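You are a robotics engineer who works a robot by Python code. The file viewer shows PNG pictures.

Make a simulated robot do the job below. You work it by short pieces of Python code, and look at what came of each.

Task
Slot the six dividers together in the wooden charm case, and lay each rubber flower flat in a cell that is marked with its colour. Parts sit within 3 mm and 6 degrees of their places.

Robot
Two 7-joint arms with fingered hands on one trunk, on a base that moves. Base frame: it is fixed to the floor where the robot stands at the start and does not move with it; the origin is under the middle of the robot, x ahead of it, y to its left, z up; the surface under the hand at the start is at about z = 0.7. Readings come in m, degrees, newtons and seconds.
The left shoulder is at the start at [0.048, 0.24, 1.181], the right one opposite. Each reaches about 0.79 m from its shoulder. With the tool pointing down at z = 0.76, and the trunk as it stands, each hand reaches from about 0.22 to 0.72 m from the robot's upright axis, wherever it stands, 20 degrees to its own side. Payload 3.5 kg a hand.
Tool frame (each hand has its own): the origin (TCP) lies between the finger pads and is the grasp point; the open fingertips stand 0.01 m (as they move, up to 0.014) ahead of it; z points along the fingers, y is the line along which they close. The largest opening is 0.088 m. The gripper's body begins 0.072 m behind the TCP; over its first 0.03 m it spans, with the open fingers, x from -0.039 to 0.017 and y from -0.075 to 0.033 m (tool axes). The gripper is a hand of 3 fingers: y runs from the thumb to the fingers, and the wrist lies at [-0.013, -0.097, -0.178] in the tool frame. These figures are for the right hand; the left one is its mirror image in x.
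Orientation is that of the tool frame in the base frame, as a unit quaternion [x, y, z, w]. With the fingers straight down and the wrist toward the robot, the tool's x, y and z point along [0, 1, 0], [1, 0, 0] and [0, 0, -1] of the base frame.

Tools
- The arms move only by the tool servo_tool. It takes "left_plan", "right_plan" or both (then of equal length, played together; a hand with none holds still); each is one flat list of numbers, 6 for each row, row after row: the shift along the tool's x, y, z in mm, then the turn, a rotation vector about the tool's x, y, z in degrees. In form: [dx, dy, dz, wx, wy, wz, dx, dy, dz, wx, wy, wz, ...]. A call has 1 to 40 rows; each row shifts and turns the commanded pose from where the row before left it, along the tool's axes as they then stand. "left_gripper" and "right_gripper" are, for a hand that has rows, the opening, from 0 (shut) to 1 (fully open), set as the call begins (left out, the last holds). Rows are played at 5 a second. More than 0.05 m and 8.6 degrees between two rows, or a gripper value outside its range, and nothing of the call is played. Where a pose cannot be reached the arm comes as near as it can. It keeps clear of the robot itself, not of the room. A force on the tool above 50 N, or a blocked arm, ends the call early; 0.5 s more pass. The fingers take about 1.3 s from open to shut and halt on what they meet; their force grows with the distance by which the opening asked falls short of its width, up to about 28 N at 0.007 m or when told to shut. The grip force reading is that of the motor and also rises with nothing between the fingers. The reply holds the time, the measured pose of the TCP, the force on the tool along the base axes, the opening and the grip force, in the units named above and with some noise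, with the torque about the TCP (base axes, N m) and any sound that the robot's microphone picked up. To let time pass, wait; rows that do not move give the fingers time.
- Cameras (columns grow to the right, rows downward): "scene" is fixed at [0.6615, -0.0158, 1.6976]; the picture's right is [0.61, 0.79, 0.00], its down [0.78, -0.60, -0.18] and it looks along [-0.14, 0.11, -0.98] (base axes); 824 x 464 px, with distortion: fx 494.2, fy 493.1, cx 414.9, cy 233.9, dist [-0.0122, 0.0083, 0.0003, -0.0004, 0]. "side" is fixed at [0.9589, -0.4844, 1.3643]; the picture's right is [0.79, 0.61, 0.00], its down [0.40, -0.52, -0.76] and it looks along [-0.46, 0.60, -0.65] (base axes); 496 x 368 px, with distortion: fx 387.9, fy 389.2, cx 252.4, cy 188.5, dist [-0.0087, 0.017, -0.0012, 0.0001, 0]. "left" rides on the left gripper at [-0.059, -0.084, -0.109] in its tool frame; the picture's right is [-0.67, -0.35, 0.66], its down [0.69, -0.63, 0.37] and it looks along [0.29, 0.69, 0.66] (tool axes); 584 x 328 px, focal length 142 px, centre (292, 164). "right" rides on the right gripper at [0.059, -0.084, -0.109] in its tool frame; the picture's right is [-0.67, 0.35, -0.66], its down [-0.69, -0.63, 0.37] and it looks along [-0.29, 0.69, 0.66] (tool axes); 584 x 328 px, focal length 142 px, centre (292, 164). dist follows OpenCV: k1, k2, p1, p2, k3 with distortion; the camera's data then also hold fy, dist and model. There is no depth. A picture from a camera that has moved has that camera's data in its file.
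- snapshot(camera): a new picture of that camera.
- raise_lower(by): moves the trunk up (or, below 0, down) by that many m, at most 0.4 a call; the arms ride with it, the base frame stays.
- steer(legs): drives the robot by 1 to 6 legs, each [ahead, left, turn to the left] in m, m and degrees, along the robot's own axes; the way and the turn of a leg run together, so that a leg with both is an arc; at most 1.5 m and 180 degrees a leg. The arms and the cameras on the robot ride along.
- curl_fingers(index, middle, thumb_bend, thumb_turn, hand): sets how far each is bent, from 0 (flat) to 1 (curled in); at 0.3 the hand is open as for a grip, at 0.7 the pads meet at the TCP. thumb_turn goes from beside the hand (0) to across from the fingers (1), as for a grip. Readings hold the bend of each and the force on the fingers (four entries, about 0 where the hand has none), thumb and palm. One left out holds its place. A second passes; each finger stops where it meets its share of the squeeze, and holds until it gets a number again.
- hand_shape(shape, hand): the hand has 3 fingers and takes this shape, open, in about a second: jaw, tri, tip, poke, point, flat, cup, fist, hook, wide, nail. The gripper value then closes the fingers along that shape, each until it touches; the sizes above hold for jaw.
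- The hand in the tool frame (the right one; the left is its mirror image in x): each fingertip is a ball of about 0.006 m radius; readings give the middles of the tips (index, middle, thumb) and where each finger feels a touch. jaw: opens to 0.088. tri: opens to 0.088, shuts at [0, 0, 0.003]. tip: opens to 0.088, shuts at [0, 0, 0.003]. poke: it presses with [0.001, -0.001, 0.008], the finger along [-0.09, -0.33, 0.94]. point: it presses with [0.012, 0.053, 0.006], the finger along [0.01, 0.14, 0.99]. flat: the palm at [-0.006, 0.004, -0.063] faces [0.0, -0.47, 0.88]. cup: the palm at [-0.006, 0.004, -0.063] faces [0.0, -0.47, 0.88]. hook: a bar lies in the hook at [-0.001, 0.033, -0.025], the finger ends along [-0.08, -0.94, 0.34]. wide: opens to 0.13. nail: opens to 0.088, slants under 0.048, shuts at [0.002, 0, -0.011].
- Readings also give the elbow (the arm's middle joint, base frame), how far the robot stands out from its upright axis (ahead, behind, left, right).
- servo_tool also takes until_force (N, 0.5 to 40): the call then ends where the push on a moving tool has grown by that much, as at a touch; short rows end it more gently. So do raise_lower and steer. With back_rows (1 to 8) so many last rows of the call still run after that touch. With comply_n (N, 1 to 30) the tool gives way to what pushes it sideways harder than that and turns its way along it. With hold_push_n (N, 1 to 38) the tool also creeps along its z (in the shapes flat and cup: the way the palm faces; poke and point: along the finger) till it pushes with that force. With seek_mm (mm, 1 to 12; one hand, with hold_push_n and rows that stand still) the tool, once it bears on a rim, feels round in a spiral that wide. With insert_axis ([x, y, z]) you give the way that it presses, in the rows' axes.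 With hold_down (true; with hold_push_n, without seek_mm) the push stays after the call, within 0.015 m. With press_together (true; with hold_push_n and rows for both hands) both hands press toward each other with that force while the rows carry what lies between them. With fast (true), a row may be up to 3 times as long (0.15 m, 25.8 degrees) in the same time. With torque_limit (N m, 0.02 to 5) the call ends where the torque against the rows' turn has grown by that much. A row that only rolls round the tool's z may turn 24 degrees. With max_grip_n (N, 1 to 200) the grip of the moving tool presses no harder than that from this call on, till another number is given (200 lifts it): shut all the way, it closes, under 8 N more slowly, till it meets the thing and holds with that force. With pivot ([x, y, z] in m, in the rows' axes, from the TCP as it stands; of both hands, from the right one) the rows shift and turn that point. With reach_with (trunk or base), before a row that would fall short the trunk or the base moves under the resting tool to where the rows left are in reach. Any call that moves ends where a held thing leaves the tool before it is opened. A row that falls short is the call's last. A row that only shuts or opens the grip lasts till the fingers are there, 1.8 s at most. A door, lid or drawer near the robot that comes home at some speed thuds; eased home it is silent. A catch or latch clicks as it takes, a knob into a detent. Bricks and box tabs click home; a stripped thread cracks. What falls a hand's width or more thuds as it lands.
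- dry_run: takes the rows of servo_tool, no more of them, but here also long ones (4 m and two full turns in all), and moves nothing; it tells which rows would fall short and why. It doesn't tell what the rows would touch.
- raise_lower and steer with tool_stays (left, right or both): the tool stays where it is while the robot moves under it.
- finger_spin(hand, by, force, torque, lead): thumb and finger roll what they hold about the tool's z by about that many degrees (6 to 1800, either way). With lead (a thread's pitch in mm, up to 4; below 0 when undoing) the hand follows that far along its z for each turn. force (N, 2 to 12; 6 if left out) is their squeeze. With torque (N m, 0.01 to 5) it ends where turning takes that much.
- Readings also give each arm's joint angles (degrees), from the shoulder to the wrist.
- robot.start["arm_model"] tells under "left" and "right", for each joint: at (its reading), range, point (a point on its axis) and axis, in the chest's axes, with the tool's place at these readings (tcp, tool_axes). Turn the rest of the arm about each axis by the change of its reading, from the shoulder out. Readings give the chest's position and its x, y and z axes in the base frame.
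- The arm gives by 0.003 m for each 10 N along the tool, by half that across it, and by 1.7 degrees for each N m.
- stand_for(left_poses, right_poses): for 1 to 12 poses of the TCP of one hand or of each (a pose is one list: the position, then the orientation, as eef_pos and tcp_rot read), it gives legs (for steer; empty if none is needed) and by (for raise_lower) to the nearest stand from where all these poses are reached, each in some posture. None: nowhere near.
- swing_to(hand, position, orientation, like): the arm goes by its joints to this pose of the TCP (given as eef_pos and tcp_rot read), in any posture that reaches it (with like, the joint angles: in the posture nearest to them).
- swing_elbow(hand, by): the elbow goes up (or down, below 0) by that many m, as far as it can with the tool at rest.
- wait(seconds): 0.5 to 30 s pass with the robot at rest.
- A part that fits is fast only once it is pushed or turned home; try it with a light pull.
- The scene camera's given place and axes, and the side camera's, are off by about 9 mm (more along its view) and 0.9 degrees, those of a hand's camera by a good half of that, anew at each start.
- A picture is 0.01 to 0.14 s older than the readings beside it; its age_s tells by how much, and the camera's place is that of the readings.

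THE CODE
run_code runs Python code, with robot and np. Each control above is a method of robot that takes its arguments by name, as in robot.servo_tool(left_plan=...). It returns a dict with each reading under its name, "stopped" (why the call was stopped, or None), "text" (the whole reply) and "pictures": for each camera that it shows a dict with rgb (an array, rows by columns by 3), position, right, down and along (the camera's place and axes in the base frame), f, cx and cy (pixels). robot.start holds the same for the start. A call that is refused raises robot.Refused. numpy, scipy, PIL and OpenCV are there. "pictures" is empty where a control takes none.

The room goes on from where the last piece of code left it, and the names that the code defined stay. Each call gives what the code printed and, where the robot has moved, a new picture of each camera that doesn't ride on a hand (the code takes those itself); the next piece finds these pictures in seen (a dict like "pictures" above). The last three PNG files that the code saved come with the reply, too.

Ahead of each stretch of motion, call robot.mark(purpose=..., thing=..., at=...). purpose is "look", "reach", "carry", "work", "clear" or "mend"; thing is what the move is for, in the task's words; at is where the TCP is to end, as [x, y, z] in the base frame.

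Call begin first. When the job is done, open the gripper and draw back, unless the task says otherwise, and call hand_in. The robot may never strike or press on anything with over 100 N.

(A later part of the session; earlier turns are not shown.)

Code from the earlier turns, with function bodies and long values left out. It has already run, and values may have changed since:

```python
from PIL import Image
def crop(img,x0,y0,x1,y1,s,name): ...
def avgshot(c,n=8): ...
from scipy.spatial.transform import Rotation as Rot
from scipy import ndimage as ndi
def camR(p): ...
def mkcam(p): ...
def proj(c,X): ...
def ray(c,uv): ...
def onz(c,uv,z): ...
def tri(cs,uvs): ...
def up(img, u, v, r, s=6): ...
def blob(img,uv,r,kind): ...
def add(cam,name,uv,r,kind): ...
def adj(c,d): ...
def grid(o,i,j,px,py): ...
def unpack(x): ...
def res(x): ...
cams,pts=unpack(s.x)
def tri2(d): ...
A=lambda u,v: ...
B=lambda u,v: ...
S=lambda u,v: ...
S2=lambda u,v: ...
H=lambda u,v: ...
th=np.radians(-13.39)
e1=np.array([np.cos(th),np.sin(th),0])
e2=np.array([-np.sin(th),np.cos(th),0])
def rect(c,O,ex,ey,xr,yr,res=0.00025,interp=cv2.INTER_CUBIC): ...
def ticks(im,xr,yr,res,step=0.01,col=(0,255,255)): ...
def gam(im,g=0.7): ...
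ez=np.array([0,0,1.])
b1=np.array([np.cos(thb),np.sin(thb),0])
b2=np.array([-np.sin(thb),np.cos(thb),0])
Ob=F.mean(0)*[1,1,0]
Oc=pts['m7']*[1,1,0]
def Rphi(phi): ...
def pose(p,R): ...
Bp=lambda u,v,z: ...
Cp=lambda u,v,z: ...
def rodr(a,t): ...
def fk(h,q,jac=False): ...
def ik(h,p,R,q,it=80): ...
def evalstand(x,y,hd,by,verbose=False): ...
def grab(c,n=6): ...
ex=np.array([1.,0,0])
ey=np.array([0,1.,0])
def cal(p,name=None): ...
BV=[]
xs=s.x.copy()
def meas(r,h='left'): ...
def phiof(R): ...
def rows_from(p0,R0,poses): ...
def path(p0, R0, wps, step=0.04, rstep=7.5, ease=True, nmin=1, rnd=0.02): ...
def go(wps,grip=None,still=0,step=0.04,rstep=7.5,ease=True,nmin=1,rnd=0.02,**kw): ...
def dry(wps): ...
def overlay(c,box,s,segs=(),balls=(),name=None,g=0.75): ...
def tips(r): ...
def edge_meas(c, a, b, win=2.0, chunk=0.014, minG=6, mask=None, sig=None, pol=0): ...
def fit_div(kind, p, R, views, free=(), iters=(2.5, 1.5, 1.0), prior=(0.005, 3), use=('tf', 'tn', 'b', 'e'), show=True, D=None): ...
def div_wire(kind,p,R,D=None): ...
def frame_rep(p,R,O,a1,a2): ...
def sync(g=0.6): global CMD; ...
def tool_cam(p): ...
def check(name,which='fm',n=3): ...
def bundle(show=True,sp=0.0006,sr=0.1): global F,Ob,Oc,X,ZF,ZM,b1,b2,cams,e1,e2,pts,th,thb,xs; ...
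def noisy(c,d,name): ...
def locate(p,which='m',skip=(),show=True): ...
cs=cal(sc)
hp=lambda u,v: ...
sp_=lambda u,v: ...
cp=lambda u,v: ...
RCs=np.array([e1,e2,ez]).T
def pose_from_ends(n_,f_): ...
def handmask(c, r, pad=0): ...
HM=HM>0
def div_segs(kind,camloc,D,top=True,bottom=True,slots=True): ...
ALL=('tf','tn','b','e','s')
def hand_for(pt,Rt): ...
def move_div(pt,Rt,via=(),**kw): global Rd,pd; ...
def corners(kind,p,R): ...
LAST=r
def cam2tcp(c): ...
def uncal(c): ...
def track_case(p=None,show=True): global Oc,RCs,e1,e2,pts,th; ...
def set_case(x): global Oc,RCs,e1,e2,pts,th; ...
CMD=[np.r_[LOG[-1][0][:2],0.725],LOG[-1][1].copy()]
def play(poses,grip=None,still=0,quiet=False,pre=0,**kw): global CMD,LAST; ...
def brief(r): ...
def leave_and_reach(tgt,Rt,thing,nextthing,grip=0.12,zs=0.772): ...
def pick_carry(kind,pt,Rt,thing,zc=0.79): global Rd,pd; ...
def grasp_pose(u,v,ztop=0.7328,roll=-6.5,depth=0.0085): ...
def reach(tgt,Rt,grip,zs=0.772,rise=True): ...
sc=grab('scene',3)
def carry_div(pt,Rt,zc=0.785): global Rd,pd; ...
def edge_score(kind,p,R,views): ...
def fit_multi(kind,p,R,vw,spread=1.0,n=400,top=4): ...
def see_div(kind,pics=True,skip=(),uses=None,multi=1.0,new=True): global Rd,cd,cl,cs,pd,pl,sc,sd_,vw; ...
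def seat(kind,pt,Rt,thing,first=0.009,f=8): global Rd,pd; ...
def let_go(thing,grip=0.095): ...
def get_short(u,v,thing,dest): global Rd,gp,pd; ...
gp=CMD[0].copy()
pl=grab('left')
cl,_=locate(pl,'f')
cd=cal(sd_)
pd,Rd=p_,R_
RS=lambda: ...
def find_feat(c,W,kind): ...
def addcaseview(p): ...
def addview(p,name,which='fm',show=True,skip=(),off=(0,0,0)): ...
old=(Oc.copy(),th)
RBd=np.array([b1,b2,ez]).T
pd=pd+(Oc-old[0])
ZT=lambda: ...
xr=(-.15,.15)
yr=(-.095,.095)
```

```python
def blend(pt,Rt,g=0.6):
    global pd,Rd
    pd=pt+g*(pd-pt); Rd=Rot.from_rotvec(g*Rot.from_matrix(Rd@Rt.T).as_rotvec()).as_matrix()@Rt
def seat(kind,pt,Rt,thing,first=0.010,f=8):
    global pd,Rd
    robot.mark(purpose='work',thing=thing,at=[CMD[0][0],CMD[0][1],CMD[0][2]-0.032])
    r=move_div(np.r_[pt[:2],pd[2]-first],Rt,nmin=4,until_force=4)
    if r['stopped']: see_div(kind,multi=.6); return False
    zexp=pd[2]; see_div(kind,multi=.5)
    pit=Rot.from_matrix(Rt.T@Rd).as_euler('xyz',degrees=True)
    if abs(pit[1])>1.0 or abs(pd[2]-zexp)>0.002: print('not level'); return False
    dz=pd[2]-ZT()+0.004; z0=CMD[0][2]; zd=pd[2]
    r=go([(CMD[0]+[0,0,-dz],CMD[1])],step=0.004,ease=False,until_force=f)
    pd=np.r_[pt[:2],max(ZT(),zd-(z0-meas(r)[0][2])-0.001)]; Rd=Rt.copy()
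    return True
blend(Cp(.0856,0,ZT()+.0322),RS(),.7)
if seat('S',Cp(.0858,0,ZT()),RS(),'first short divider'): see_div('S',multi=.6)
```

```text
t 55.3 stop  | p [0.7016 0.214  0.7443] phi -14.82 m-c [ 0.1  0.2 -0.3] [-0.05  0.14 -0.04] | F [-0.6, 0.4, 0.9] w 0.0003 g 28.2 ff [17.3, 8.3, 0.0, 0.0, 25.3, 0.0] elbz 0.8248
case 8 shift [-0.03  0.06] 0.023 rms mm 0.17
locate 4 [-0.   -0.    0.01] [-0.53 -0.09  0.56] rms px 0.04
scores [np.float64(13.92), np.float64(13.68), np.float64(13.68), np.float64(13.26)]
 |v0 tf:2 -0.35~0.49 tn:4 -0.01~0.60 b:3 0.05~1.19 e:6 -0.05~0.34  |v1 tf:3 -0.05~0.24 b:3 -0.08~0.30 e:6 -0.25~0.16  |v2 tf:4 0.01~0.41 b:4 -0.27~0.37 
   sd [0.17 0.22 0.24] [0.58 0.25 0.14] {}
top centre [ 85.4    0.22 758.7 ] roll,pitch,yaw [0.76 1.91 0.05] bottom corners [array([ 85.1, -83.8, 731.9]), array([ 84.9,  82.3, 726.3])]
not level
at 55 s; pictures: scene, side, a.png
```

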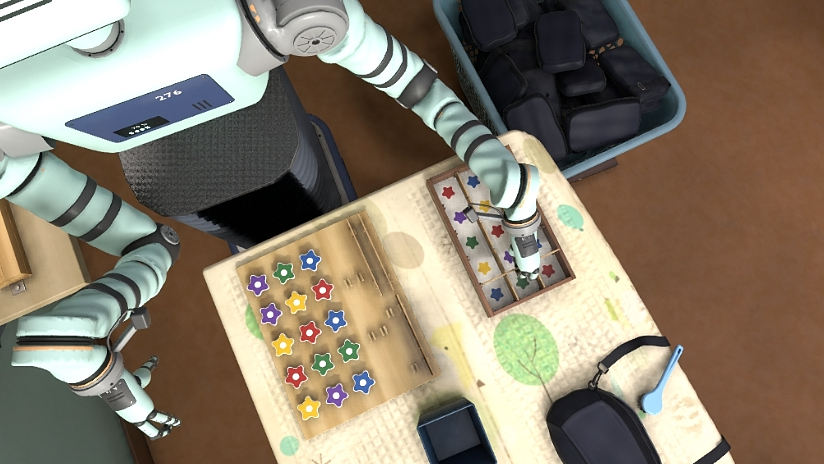

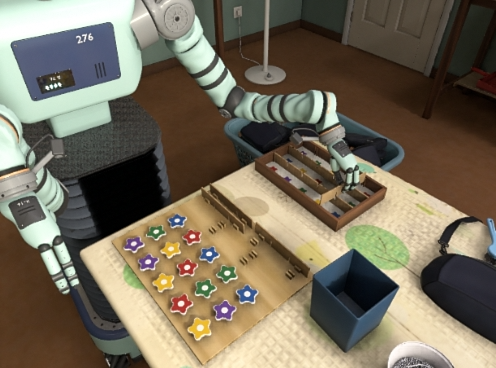

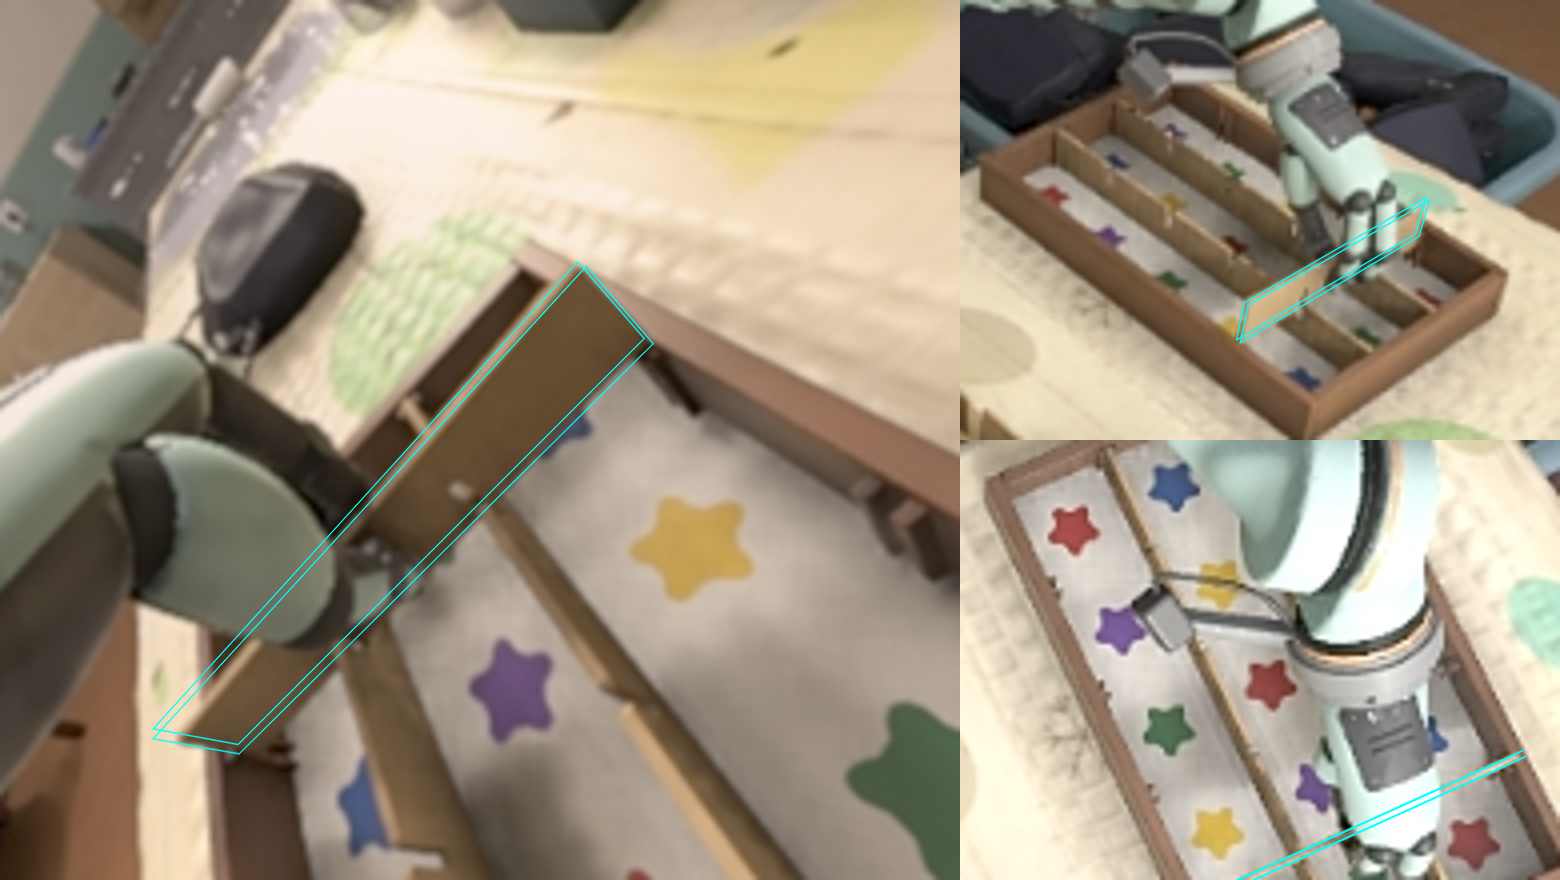

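```python
c_=pd+Rd@np.array([-.083,0,-.03]); Rr=Rot.from_rotvec(Rd[:,1]*np.radians(3)).as_matrix(); pd=c_+Rr@(pd-c_); Rd=Rr@Rd
see_div('S',multi=1.5,new=False)
q=proj(cl,pd+Rd@np.array([-.083,0,-.03]))[0].astype(int)
rim=[(Cp(.06,v,ZM+.0302),Cp(.11,v,ZM+.0302),(255,255,0)) for v in(-.0843,-.0913)]
ribs=[(Cp(.0855+du,-.0803,ZM),Cp(.0855+du,-.0803,ZM+.027),(255,0,255)) for du in(-.0042,-.0022,.0022,.0042)]
box=(q[0]-25,q[1]-25,q[0]+25,q[1]+25)
Image.fromarray(np.hstack([overlay(cl,box,14,g=.5),overlay(cl,box,14,div_wire('S',pd,Rd)+rim+ribs,g=.5)])).save('b.png')
```

```text
case 8 shift [ 0.   -0.01] -0.004 rms mm 0.17
locate 4 [-0.   -0.    0.01] [-0.53 -0.1   0.56] rms px 0.04
scores [np.float64(15.46), np.float64(15.46), np.float64(15.46), np.float64(15.46)]
 |v0 tf:4 -0.57~0.06 tn:5 0.07~0.03 b:6 -0.03~0.09 e:6 -0.00~0.02  |v1 tf:4 -0.14~0.05 b:4 0.07~0.08 e:6 -0.28~0.12  |v2 tf:4 -0.06~0.32 b:3 -0.19~0.14 
   sd [0.12 0.21 0.19] [0.38 0.17 0.15] {}
top centre [ 85.19   1.17 755.76] roll,pitch,yaw [-0.8   5.08  0.01] bottom corners [array([ 85.6, -84.2, 733.6]), array([ 85.6,  81.3, 718.9])]
at 55 s; pictures: a.png, b.png
```

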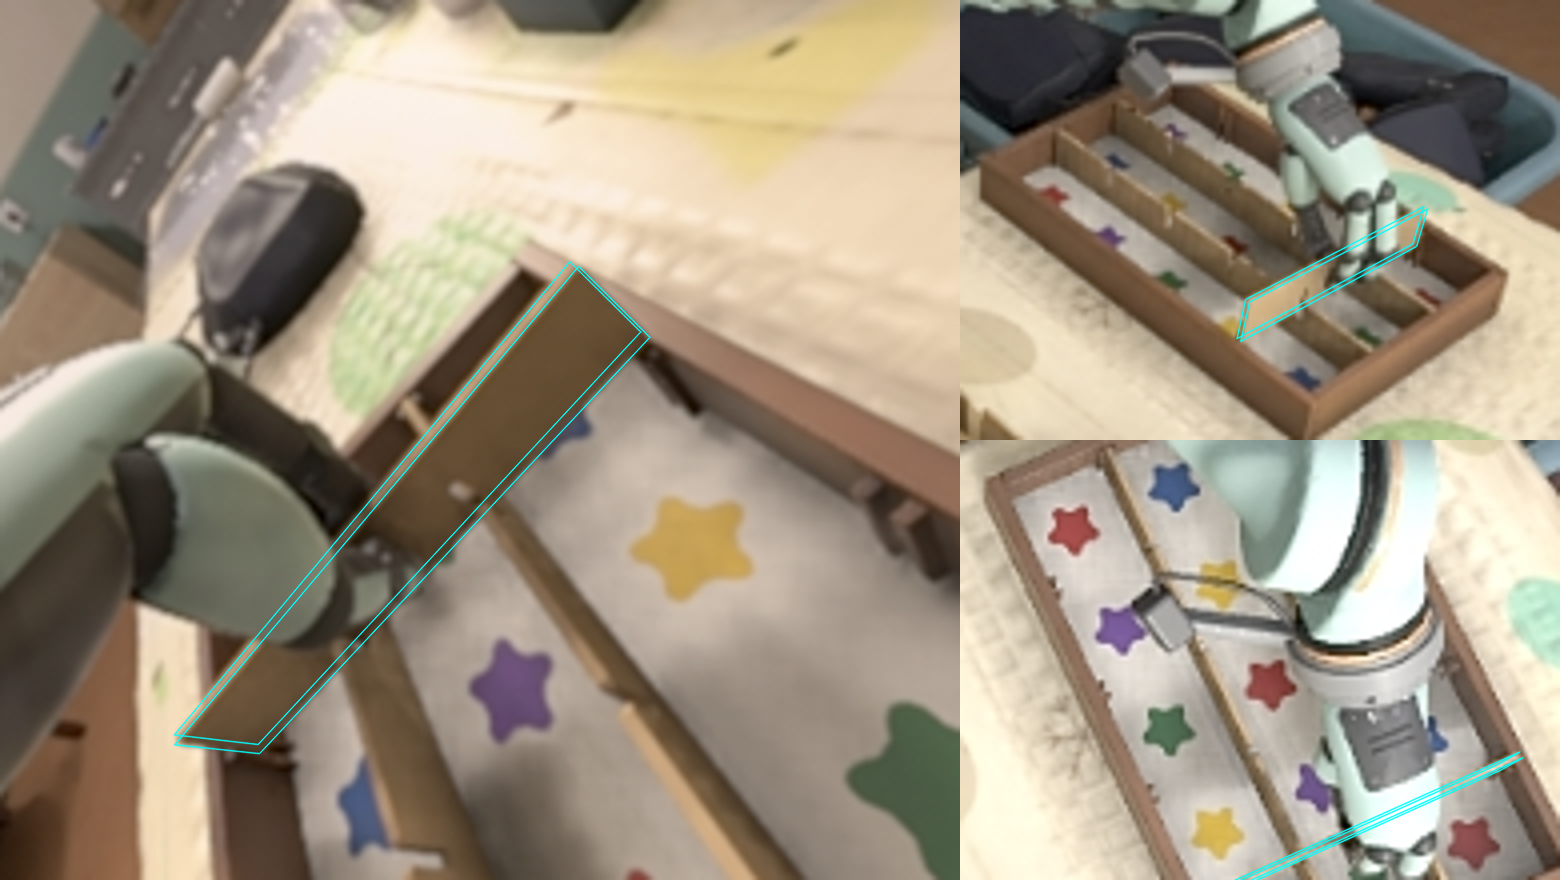

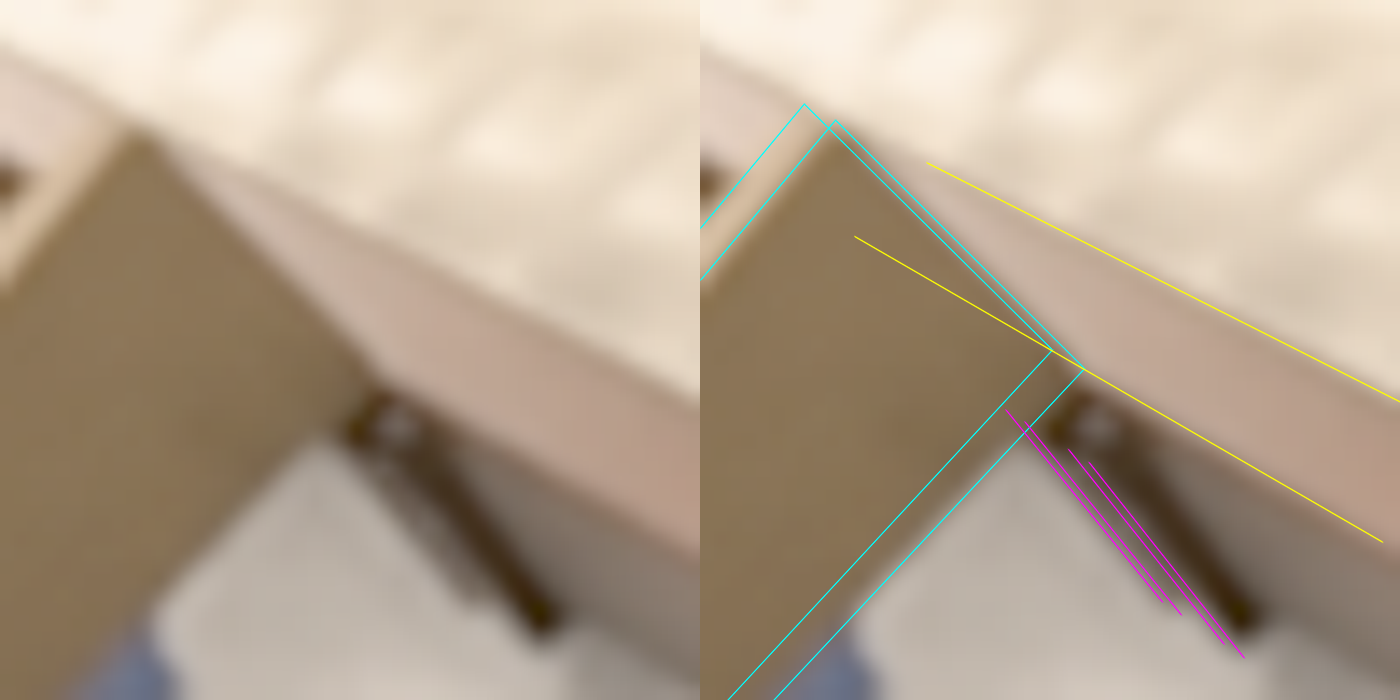

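```python
robot.mark(purpose='mend',thing='first short divider',at=list(CMD[0]+0.001*e2))
half=Rot.from_rotvec(0.5*Rot.from_matrix(RS()@Rd.T).as_rotvec()).as_matrix()@Rd
v1=hand_for(pd+0.0013*e2+0.0004*ez,Rd); tp=Cp(.0855,.0017,pd[2]); v2=hand_for(tp,half)
r=play([v1,v1]+path(*v1,[v2],nmin=2),still=1,until_force=5); pd,Rd=tp,half
see_div('S',multi=1.3)
```

```text
t 56.5 stop  | p [0.702  0.2145 0.7444] phi -15.41 m-c [ 0.  -0.2 -0.1] [-0.    0.17 -0.24] | F [-0.6, -0.1, -0.3] w 0.0004 g 27.9 ff [16.2, 9.6, 0.1, 0.0, 25.9, 0.0] elbz 0.8266
case 5 shift [-0.04  0.33] 0.101 rms mm 0.17
locate 4 [-0.03 -0.02  0.08] [-0.46 -0.12 -0.48] rms px 0.07
scores [np.float64(15.87), np.float64(15.86), np.float64(15.86), np.float64(15.19)]
 |v0 tf:3 -0.11~0.06 tn:5 0.58~0.37 b:7 -0.01~0.13 e:5 0.02~0.07  |v1 tf:4 0.08~0.12 b:4 -0.22~0.13 e:6 -0.25~0.19  |v2 tf:4 -0.12~0.40 b:4 -0.06~0.28 
   sd [0.16 0.19 0.18] [0.42 0.16 0.14] {}
top centre [ 86.11  -1.11 756.06] roll,pitch,yaw [ 0.83 -2.41  0.28] bottom corners [array([ 86.1, -82.9, 723. ]), array([ 85.3,  83.2, 730. ])]
at 57 s; pictures: scene, side, a.png
```

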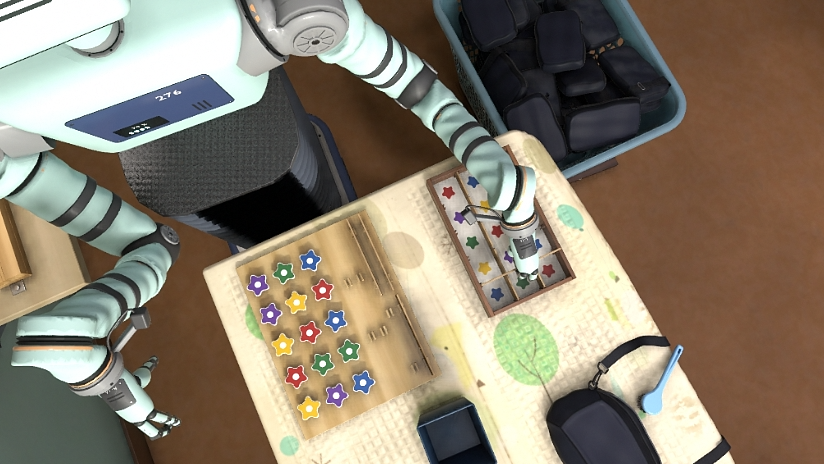

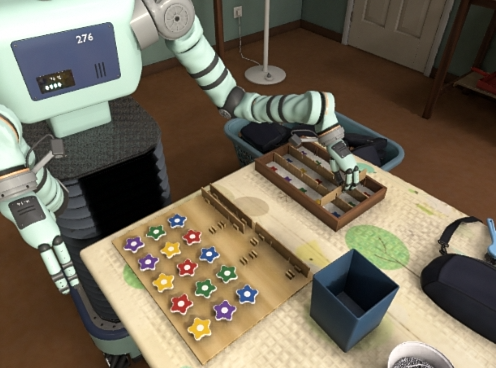

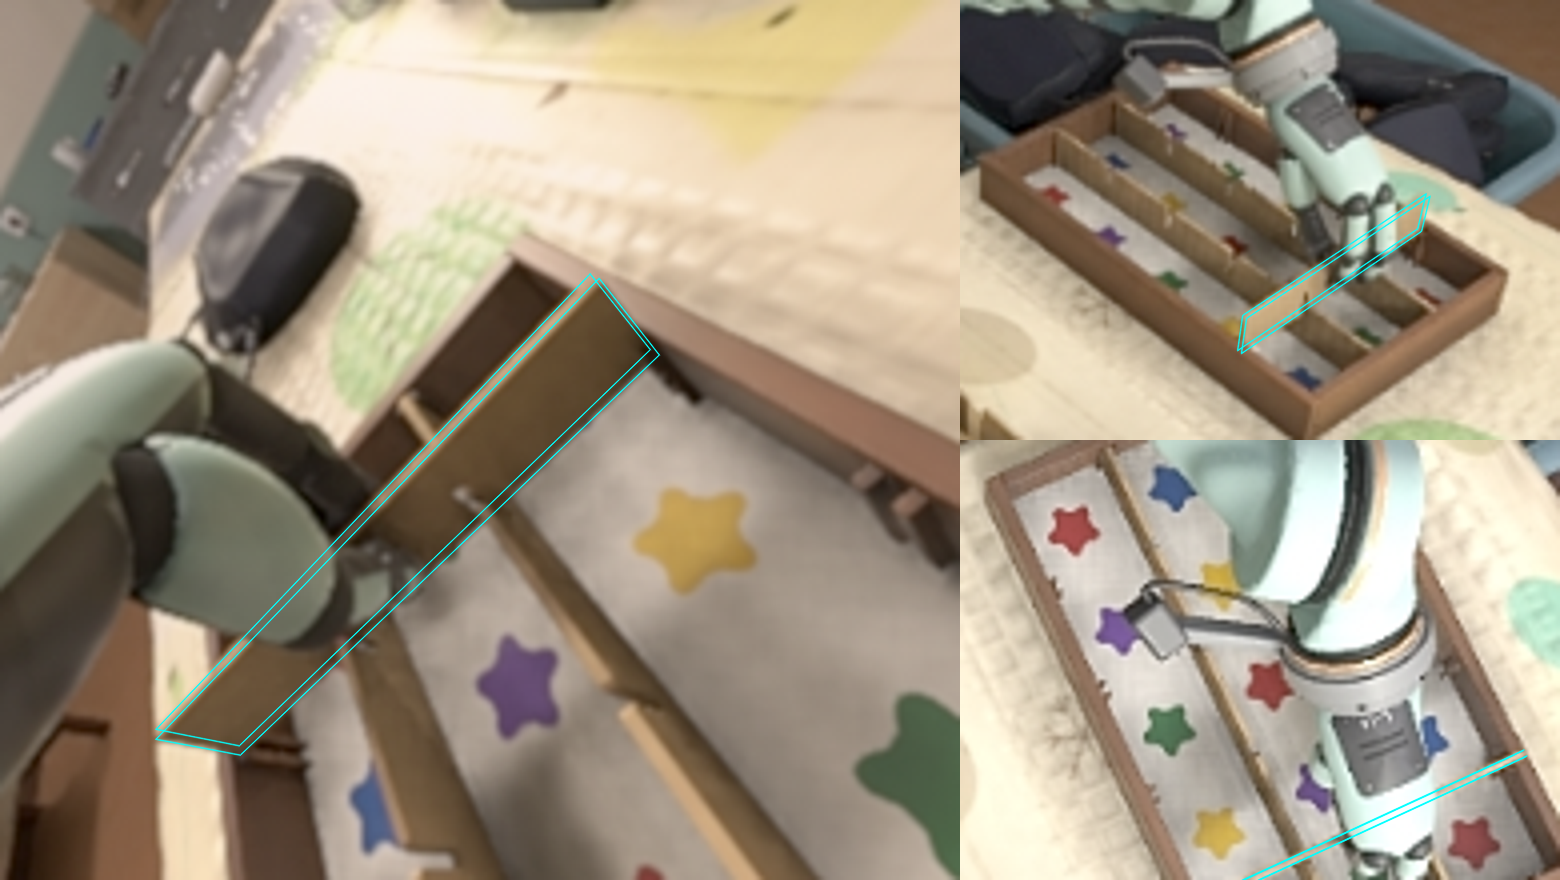

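```python
def press_home(pt,Rt,f=8,lead=0.004):
    global pd,Rd
    v1=hand_for(np.r_[pt[:2],pd[2]-lead],Rt); zd=pd[2]-lead; dz=zd-ZT()+0.004
    poses=path(*CMD,[v1],nmin=2)+path(*v1,[(v1[0]+[0,0,-dz],v1[1])],step=0.004,ease=False)
    r=play(poses,until_force=f)
    pd=np.r_[pt[:2],max(ZT(),zd-(v1[0][2]-meas(r)[0][2])-0.001)]; Rd=Rt.copy()
robot.mark(purpose='work',thing='first short divider',at=[CMD[0][0],CMD[0][1],0.722])
press_home(Cp(.0858,.0002,0),RS())
see_div('S',multi=.8)
```

```text
t 58.5 stop  | p [0.7032 0.2153 0.7195] phi -15.13 m-c [ 1.2 -0.2  2.3] [ 0.23 -0.34  0.05] | F [1.6, -0.6, 6.1] w 0.0003 g 27.9 ff [17.1, 10.4, 0.1, 0.0, 26.0, 0.1] elbz 0.8231
case 5 shift [0.27 0.64] 0.177 rms mm 0.17
locate 2 [ 0.01 -0.    0.01] [-0.31 -1.7  -0.58] rms px 0.01
scores [np.float64(14.64), np.float64(14.55), np.float64(14.4), np.float64(14.38)]
 |v0 tf:5 -0.05~0.05 tn:5 0.68~0.11 b:4 -0.08~0.12 e:2 0.31~0.63  |v1 tf:4 -0.01~0.09 b:2 0.16~0.22 e:4 -0.66~0.08  |v2 tf:5 -0.06~0.07 b:4 0.05~0.03 
   sd [0.22 0.18 0.18] [0.5  0.17 0.15] {}
top centre [ 85.37   2.29 733.15] roll,pitch,yaw [ 0.26 -0.57  0.26] bottom corners [array([ 85.6, -80.5, 702.7]), array([ 84.9,  85.7, 704.4])]
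at 59 s; pictures: scene, side, a.png
```

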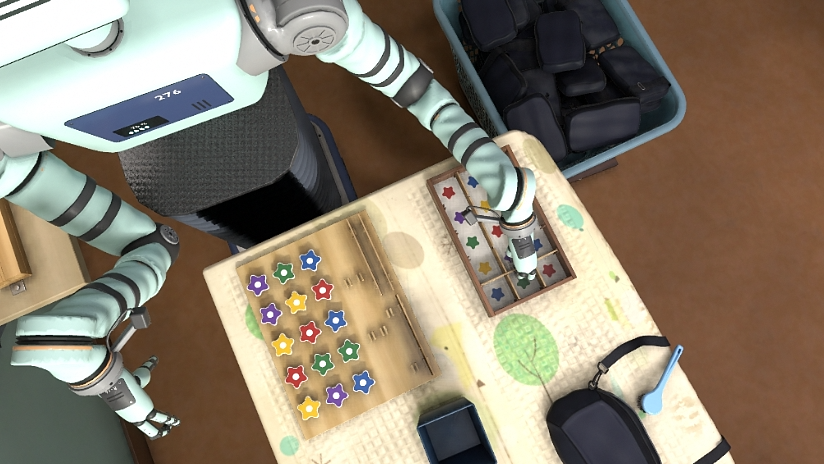

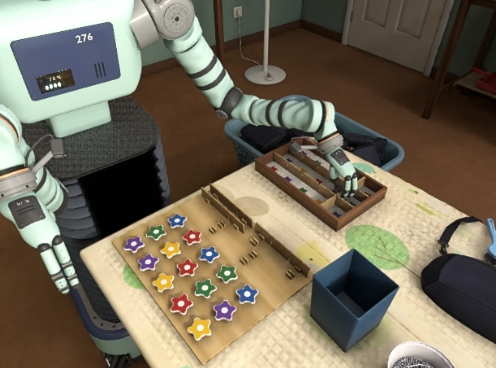

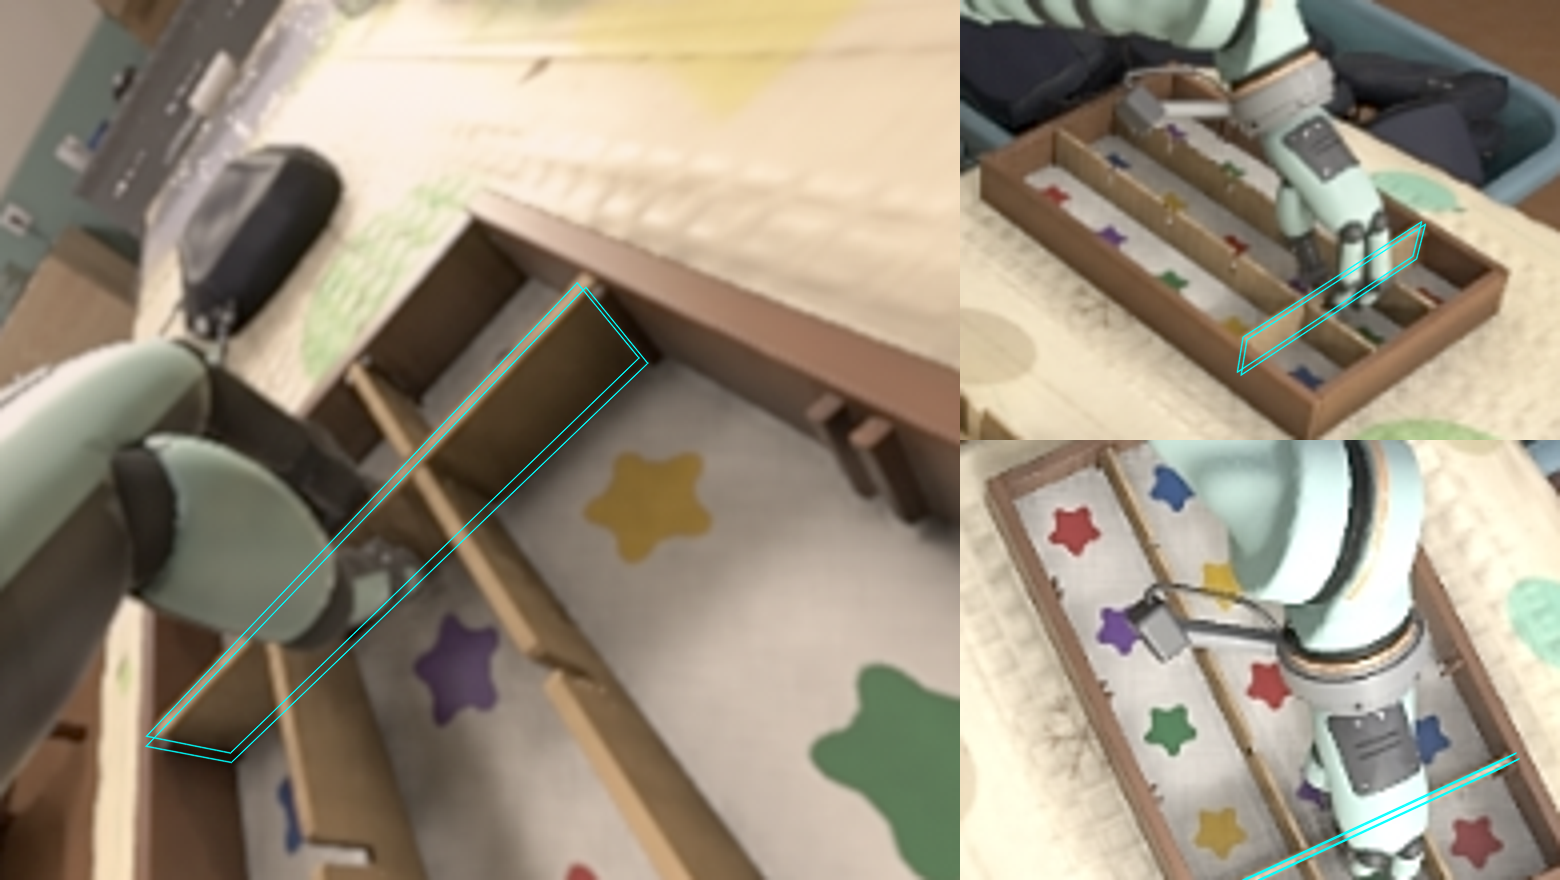

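```python
ZR=lambda:ZM+0.031
def get_short(u,v,thing,dest):
    global pd,Rd,gp,cl,cd,pl
    gp,gR=grasp_pose(u,v-0.0005,ztop=ZR(),roll=-7,depth=0.009)
    robot.mark(purpose='reach',thing=thing,at=list(gp))
    r=reach(gp,gR,None)
    if max(r['left_finger forces'])>3 or r['stopped']: print('touching'); return False
    r=play([],grip=0,still=2); print(r['left_fingertips'],r.get('left_mean force'))
    robot.mark(purpose='carry',thing=thing,at=list(dest))
    r=go([(CMD[0]+[0,0,.014],CMD[1])],step=0.0035,ease=False,until_force=5); print(r['left_fingertips'])
    pd,Rd=Bp(u,v,ZR()+CMD[0][2]-gp[2]),RBd.copy()
    if r['stopped'] or r['left_finger forces'][4]<5: return False
    pl=grab('left'); cl,_=locate(pl,'f'); cd=cal(grab('side',3))
    p_,R_,_=fit_multi('S',pd,Rd,[(cl,HM,1,ALL),(cd,handmask(cd,LAST),.7,('tn','b','e'))]); print(frame_rep(p_,R_,Ob,b1,b2))
    if np.linalg.norm(p_-pd)<0.005: pd,Rd=p_,R_
    return True
CMD[0]+=np.array([.0003,.0004,-.0006])
let_go('first short divider'); sync(.2); track_case()
if get_short(-.0884,.155,'second short divider',Cp(.0285,0,.723)):
    track_case()
    carry_div(Cp(.0287,0,ZT()+.035),RS(),zc=0.785)
    see_div('S',multi=1.3)
```

```text
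case 8 shift [ 0.09 -0.07] 0.005 rms mm 0.16
t 65.4 stop  | p [ 0.5017 -0.0085  0.727 ] phi -102.42 m-c [-0.1  1.9 -0.4] [ 0.21  0.14 -0.15] | F [0.3, -1.8, 1.1] w 0.008 g 0.1 ff [0.0, 0.1, 0.0, 0.1, 2.0, 0.0] elbz 0.8372
t 66.5 stop  | p [ 0.5018 -0.0081  0.7267] phi -102.54 m-c [-0.   2.3 -0.7] [ 0.08  0.03 -0.26] | F [-0.1, 0.3, -0.5] w 0.0004 g 28.4 ff [16.0, 10.6, 0.1, 0.1, 26.0, 0.0] elbz 0.8372
[[-0.005, 0.0036, 0.0034], [0.0127, 0.0044, 0.0028], [0.0004, -0.0045, 0.002]] [-0.21, -0.95, 0.61]
t 67.6 stop  | p [ 0.5006 -0.0093  0.7441] phi -102.54 m-c [-1.2  1.1  2.7] [ 0.08  0.03 -0.26] | F [-0.6, -0.2, -0.1] w 0.0004 g 27.8 ff [16.2, 10.1, 0.0, 0.1, 26.3, 0.0] elbz 0.8409
[[-0.005, 0.0036, 0.0034], [0.0069, 0.0051, 0.0029], [-0.0012, -0.005, 0.0018]]
scores [np.float64(9.46), np.float64(9.46), np.float64(9.46), np.float64(9.45)]
 |v0 tf:2 -0.37~0.23 tn:5 0.02~0.03 b:5 -0.03~0.07 e:6 -0.00~0.16  |v1 tn:3 -0.23~0.04 b:4 -0.25~0.34 e:6 -0.02~0.40 
   sd [0.12 0.24 0.23] [0.39 0.21 0.18] {}
(array([-87.48, 154.27, 750.59]), array([ 0.17,  3.25, -0.17]))
case 14 shift [-0.06 -0.08] 0.014 rms mm 0.19
t 71.1 stop  | p [0.6462 0.2292 0.7579] phi -13.53 m-c [-1.2  0.5 -0.6] [-0.1   0.22 -0.17] | F [-0.1, -0.5, -1.0] w 0.0004 g 28.0 ff [17.6, 8.9, 0.0, 0.1, 26.5, 0.0] elbz 0.8272
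[[-0.0051, 0.0055, 0.0028], [0.0108, 0.0035, 0.0031], [-0.0012, -0.005, 0.0018]]
case 9 shift [-0.12  0.08] -0.011 rms mm 0.19
locate 4 [-0.03 -0.02 -0.02] [-0.61 -1.05  0.53] rms px 0.10
scores [np.float64(12.16), np.float64(12.16), np.float64(12.16), np.float64(12.15)]
 |v0 tf:4 -0.18~0.22 tn:3 0.41~0.45 b:4 -0.17~0.68 e:4 0.09~0.17  |v1 tf:4 -0.29~0.24 b:5 -0.25~0.54 e:4 0.03~0.24  |v2 tf:4 0.08~0.15 b:4 0.36~0.17 
   sd [0.17 0.24 0.27] [0.6  0.28 0.2 ] {}
top centre [ 30.6    0.97 763.13] roll,pitch,yaw [ 1.58 -0.18  3.39] bottom corners [array([ 34.7, -81.9, 733.3]), array([ 24.9,  84. , 733.8])]
at 71 s; pictures: scene, side, a.png
```

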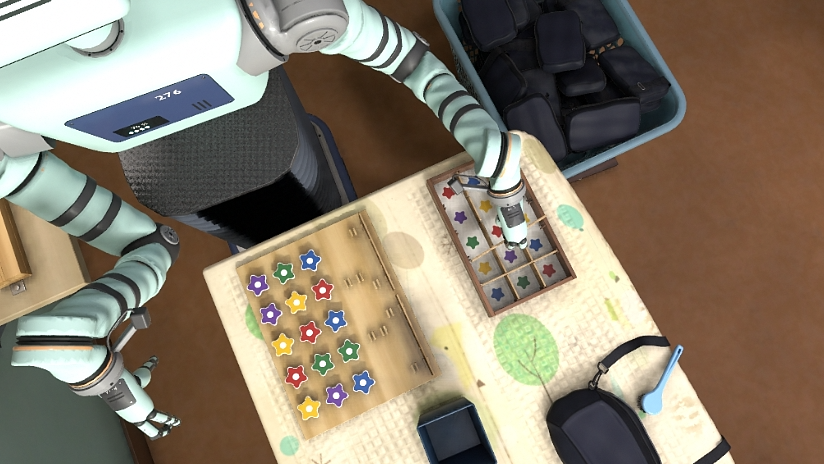

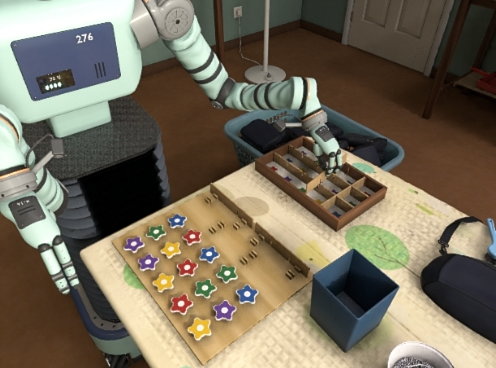

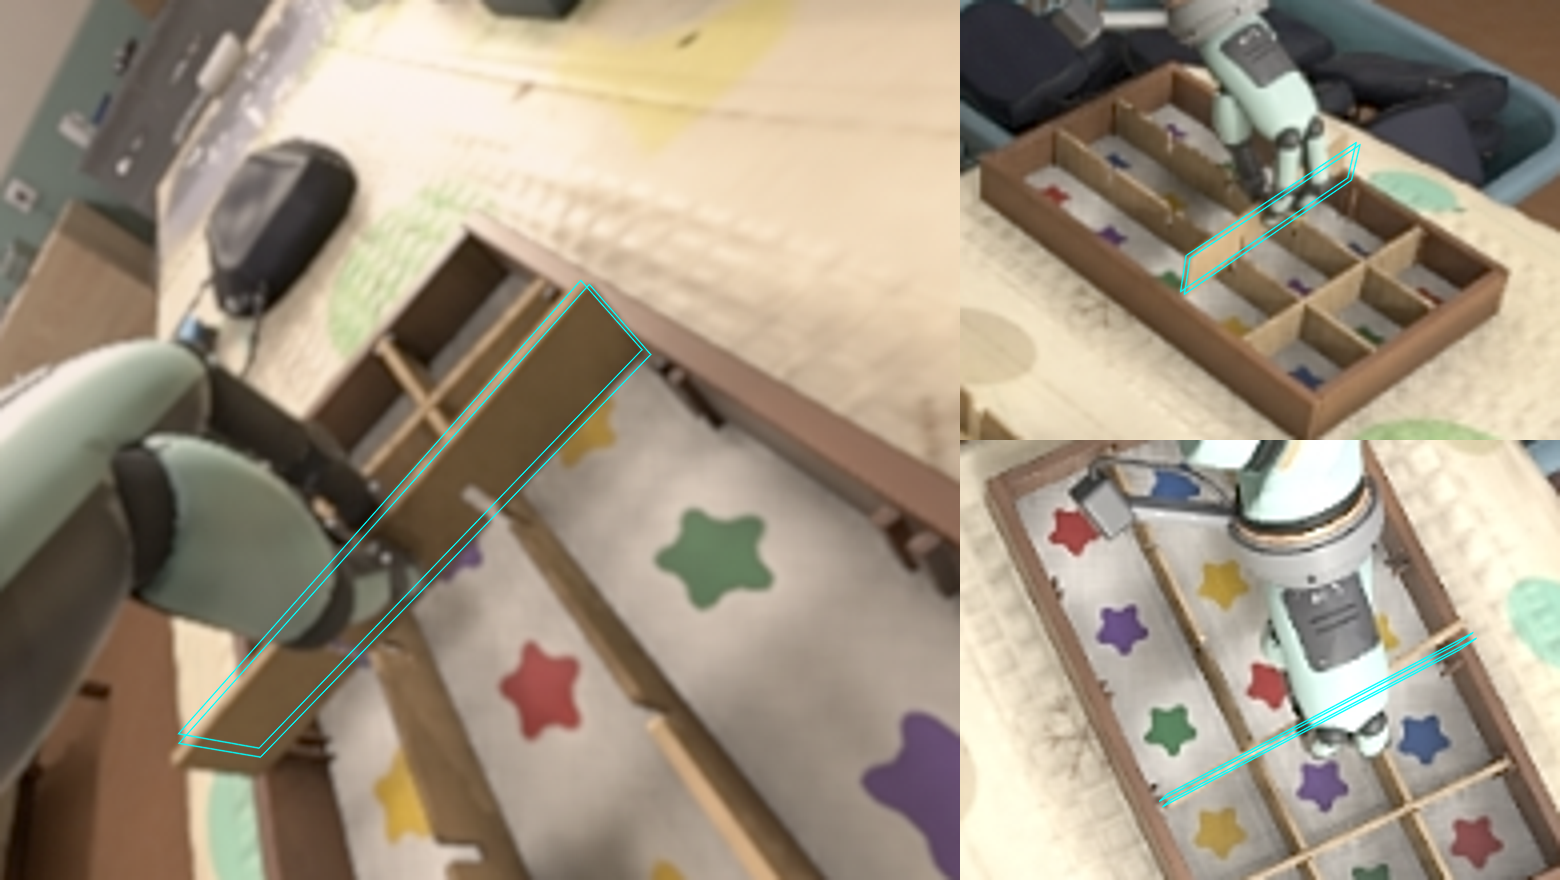

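```python
pd=Cp(.0287,0,ZT()+.035); Rd=RS()@Rot.from_euler('z',7,degrees=True).as_matrix()
see_div('S',multi=2,new=False)
print(LAST['left_bend'],LAST['left_fingertips'])
```

```text
case 9 shift [0.01 0.  ] 0.007 rms mm 0.19
locate 4 [-0.04 -0.02 -0.02] [-0.62 -1.06  0.56] rms px 0.10
scores [np.float64(16.25), np.float64(16.25), np.float64(16.25), np.float64(16.25)]
 |v0 tf:3 -0.11~0.05 tn:5 0.41~0.16 b:6 0.01~0.14 e:6 -0.01~0.05  |v1 tf:3 -0.37~0.19 b:4 0.04~0.19 e:6 -0.16~0.26  |v2 tf:4 0.12~0.45 b:4 -0.07~0.10 
   sd [0.12 0.2  0.19] [0.48 0.18 0.11] {}
top centre [ 27.38   0.02 764.45] roll,pitch,yaw [ 0.73 -1.31  6.7 ] bottom corners [array([ 36.6, -81.9, 733. ]), array([ 17.2,  83.2, 736.8])]
[0.71, 0.71, 0.7, 1.0] [[-0.0051, 0.0055, 0.0028], [0.0108, 0.0035, 0.0031], [-0.0012, -0.005, 0.0018]]
at 71 s; pictures: a.png
```

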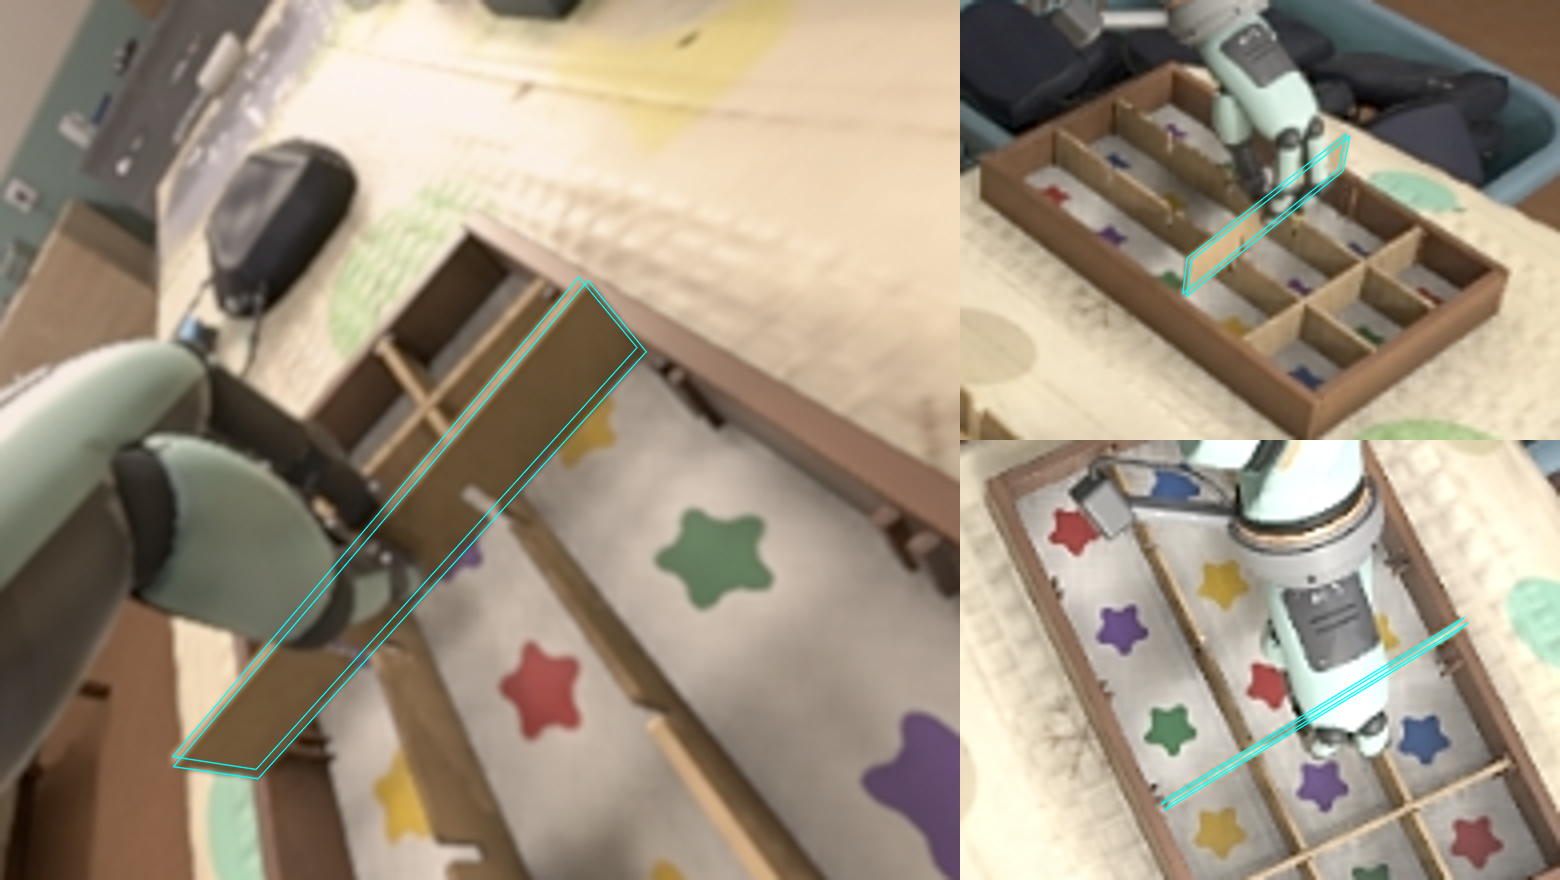

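```python
move_div(Cp(.0287,0.0002,ZT()+.0328),RS(),via=[(pd+0.0015*ez,Rd)],rstep=3,nmin=3,still=2,rnd=0.001); print(LAST['left_fingertips'])
see_div('S',multi=1.3)
```

```text
t 72.6 stop  | p [0.6498 0.2287 0.7611] phi -20.15 m-c [1.1 0.3 1.4] [ 0.04  0.   -0.22] | F [-0.1, 0.8, -0.3] w 0.0004 g 27.8 ff [17.6, 8.9, 0.0, 0.0, 26.3, 0.0] elbz 0.8356
[[-0.0053, 0.0039, 0.0032], [0.0088, 0.0035, 0.0032], [-0.0012, -0.005, 0.0018]]
case 11 shift [ 0.1  -0.01] -0.032 rms mm 0.2
locate 4 [-0.02 -0.08 -0.02] [-0.05 -1.14 -0.94] rms px 0.12
scores [np.float64(16.66), np.float64(16.66), np.float64(16.66), np.float64(16.66)]
 |v0 tf:3 -0.43~0.02 tn:5 0.05~0.08 b:7 -0.01~0.09 e:6 0.15~0.16  |v1 tf:4 -0.18~0.28 b:7 0.06~0.15 e:6 -0.18~0.21  |v2 tf:4 0.14~0.27 b:4 0.03~0.11 
   sd [0.14 0.21 0.19] [0.43 0.17 0.16] {}
top centre [ 30.03  -0.63 767.75] roll,pitch,yaw [-0.94 -0.06 -2.03] bottom corners [array([ 27.6, -83.7, 738.1]), array([ 33.5,  82.4, 738.2])]
at 73 s; pictures: scene, side, a.png
```

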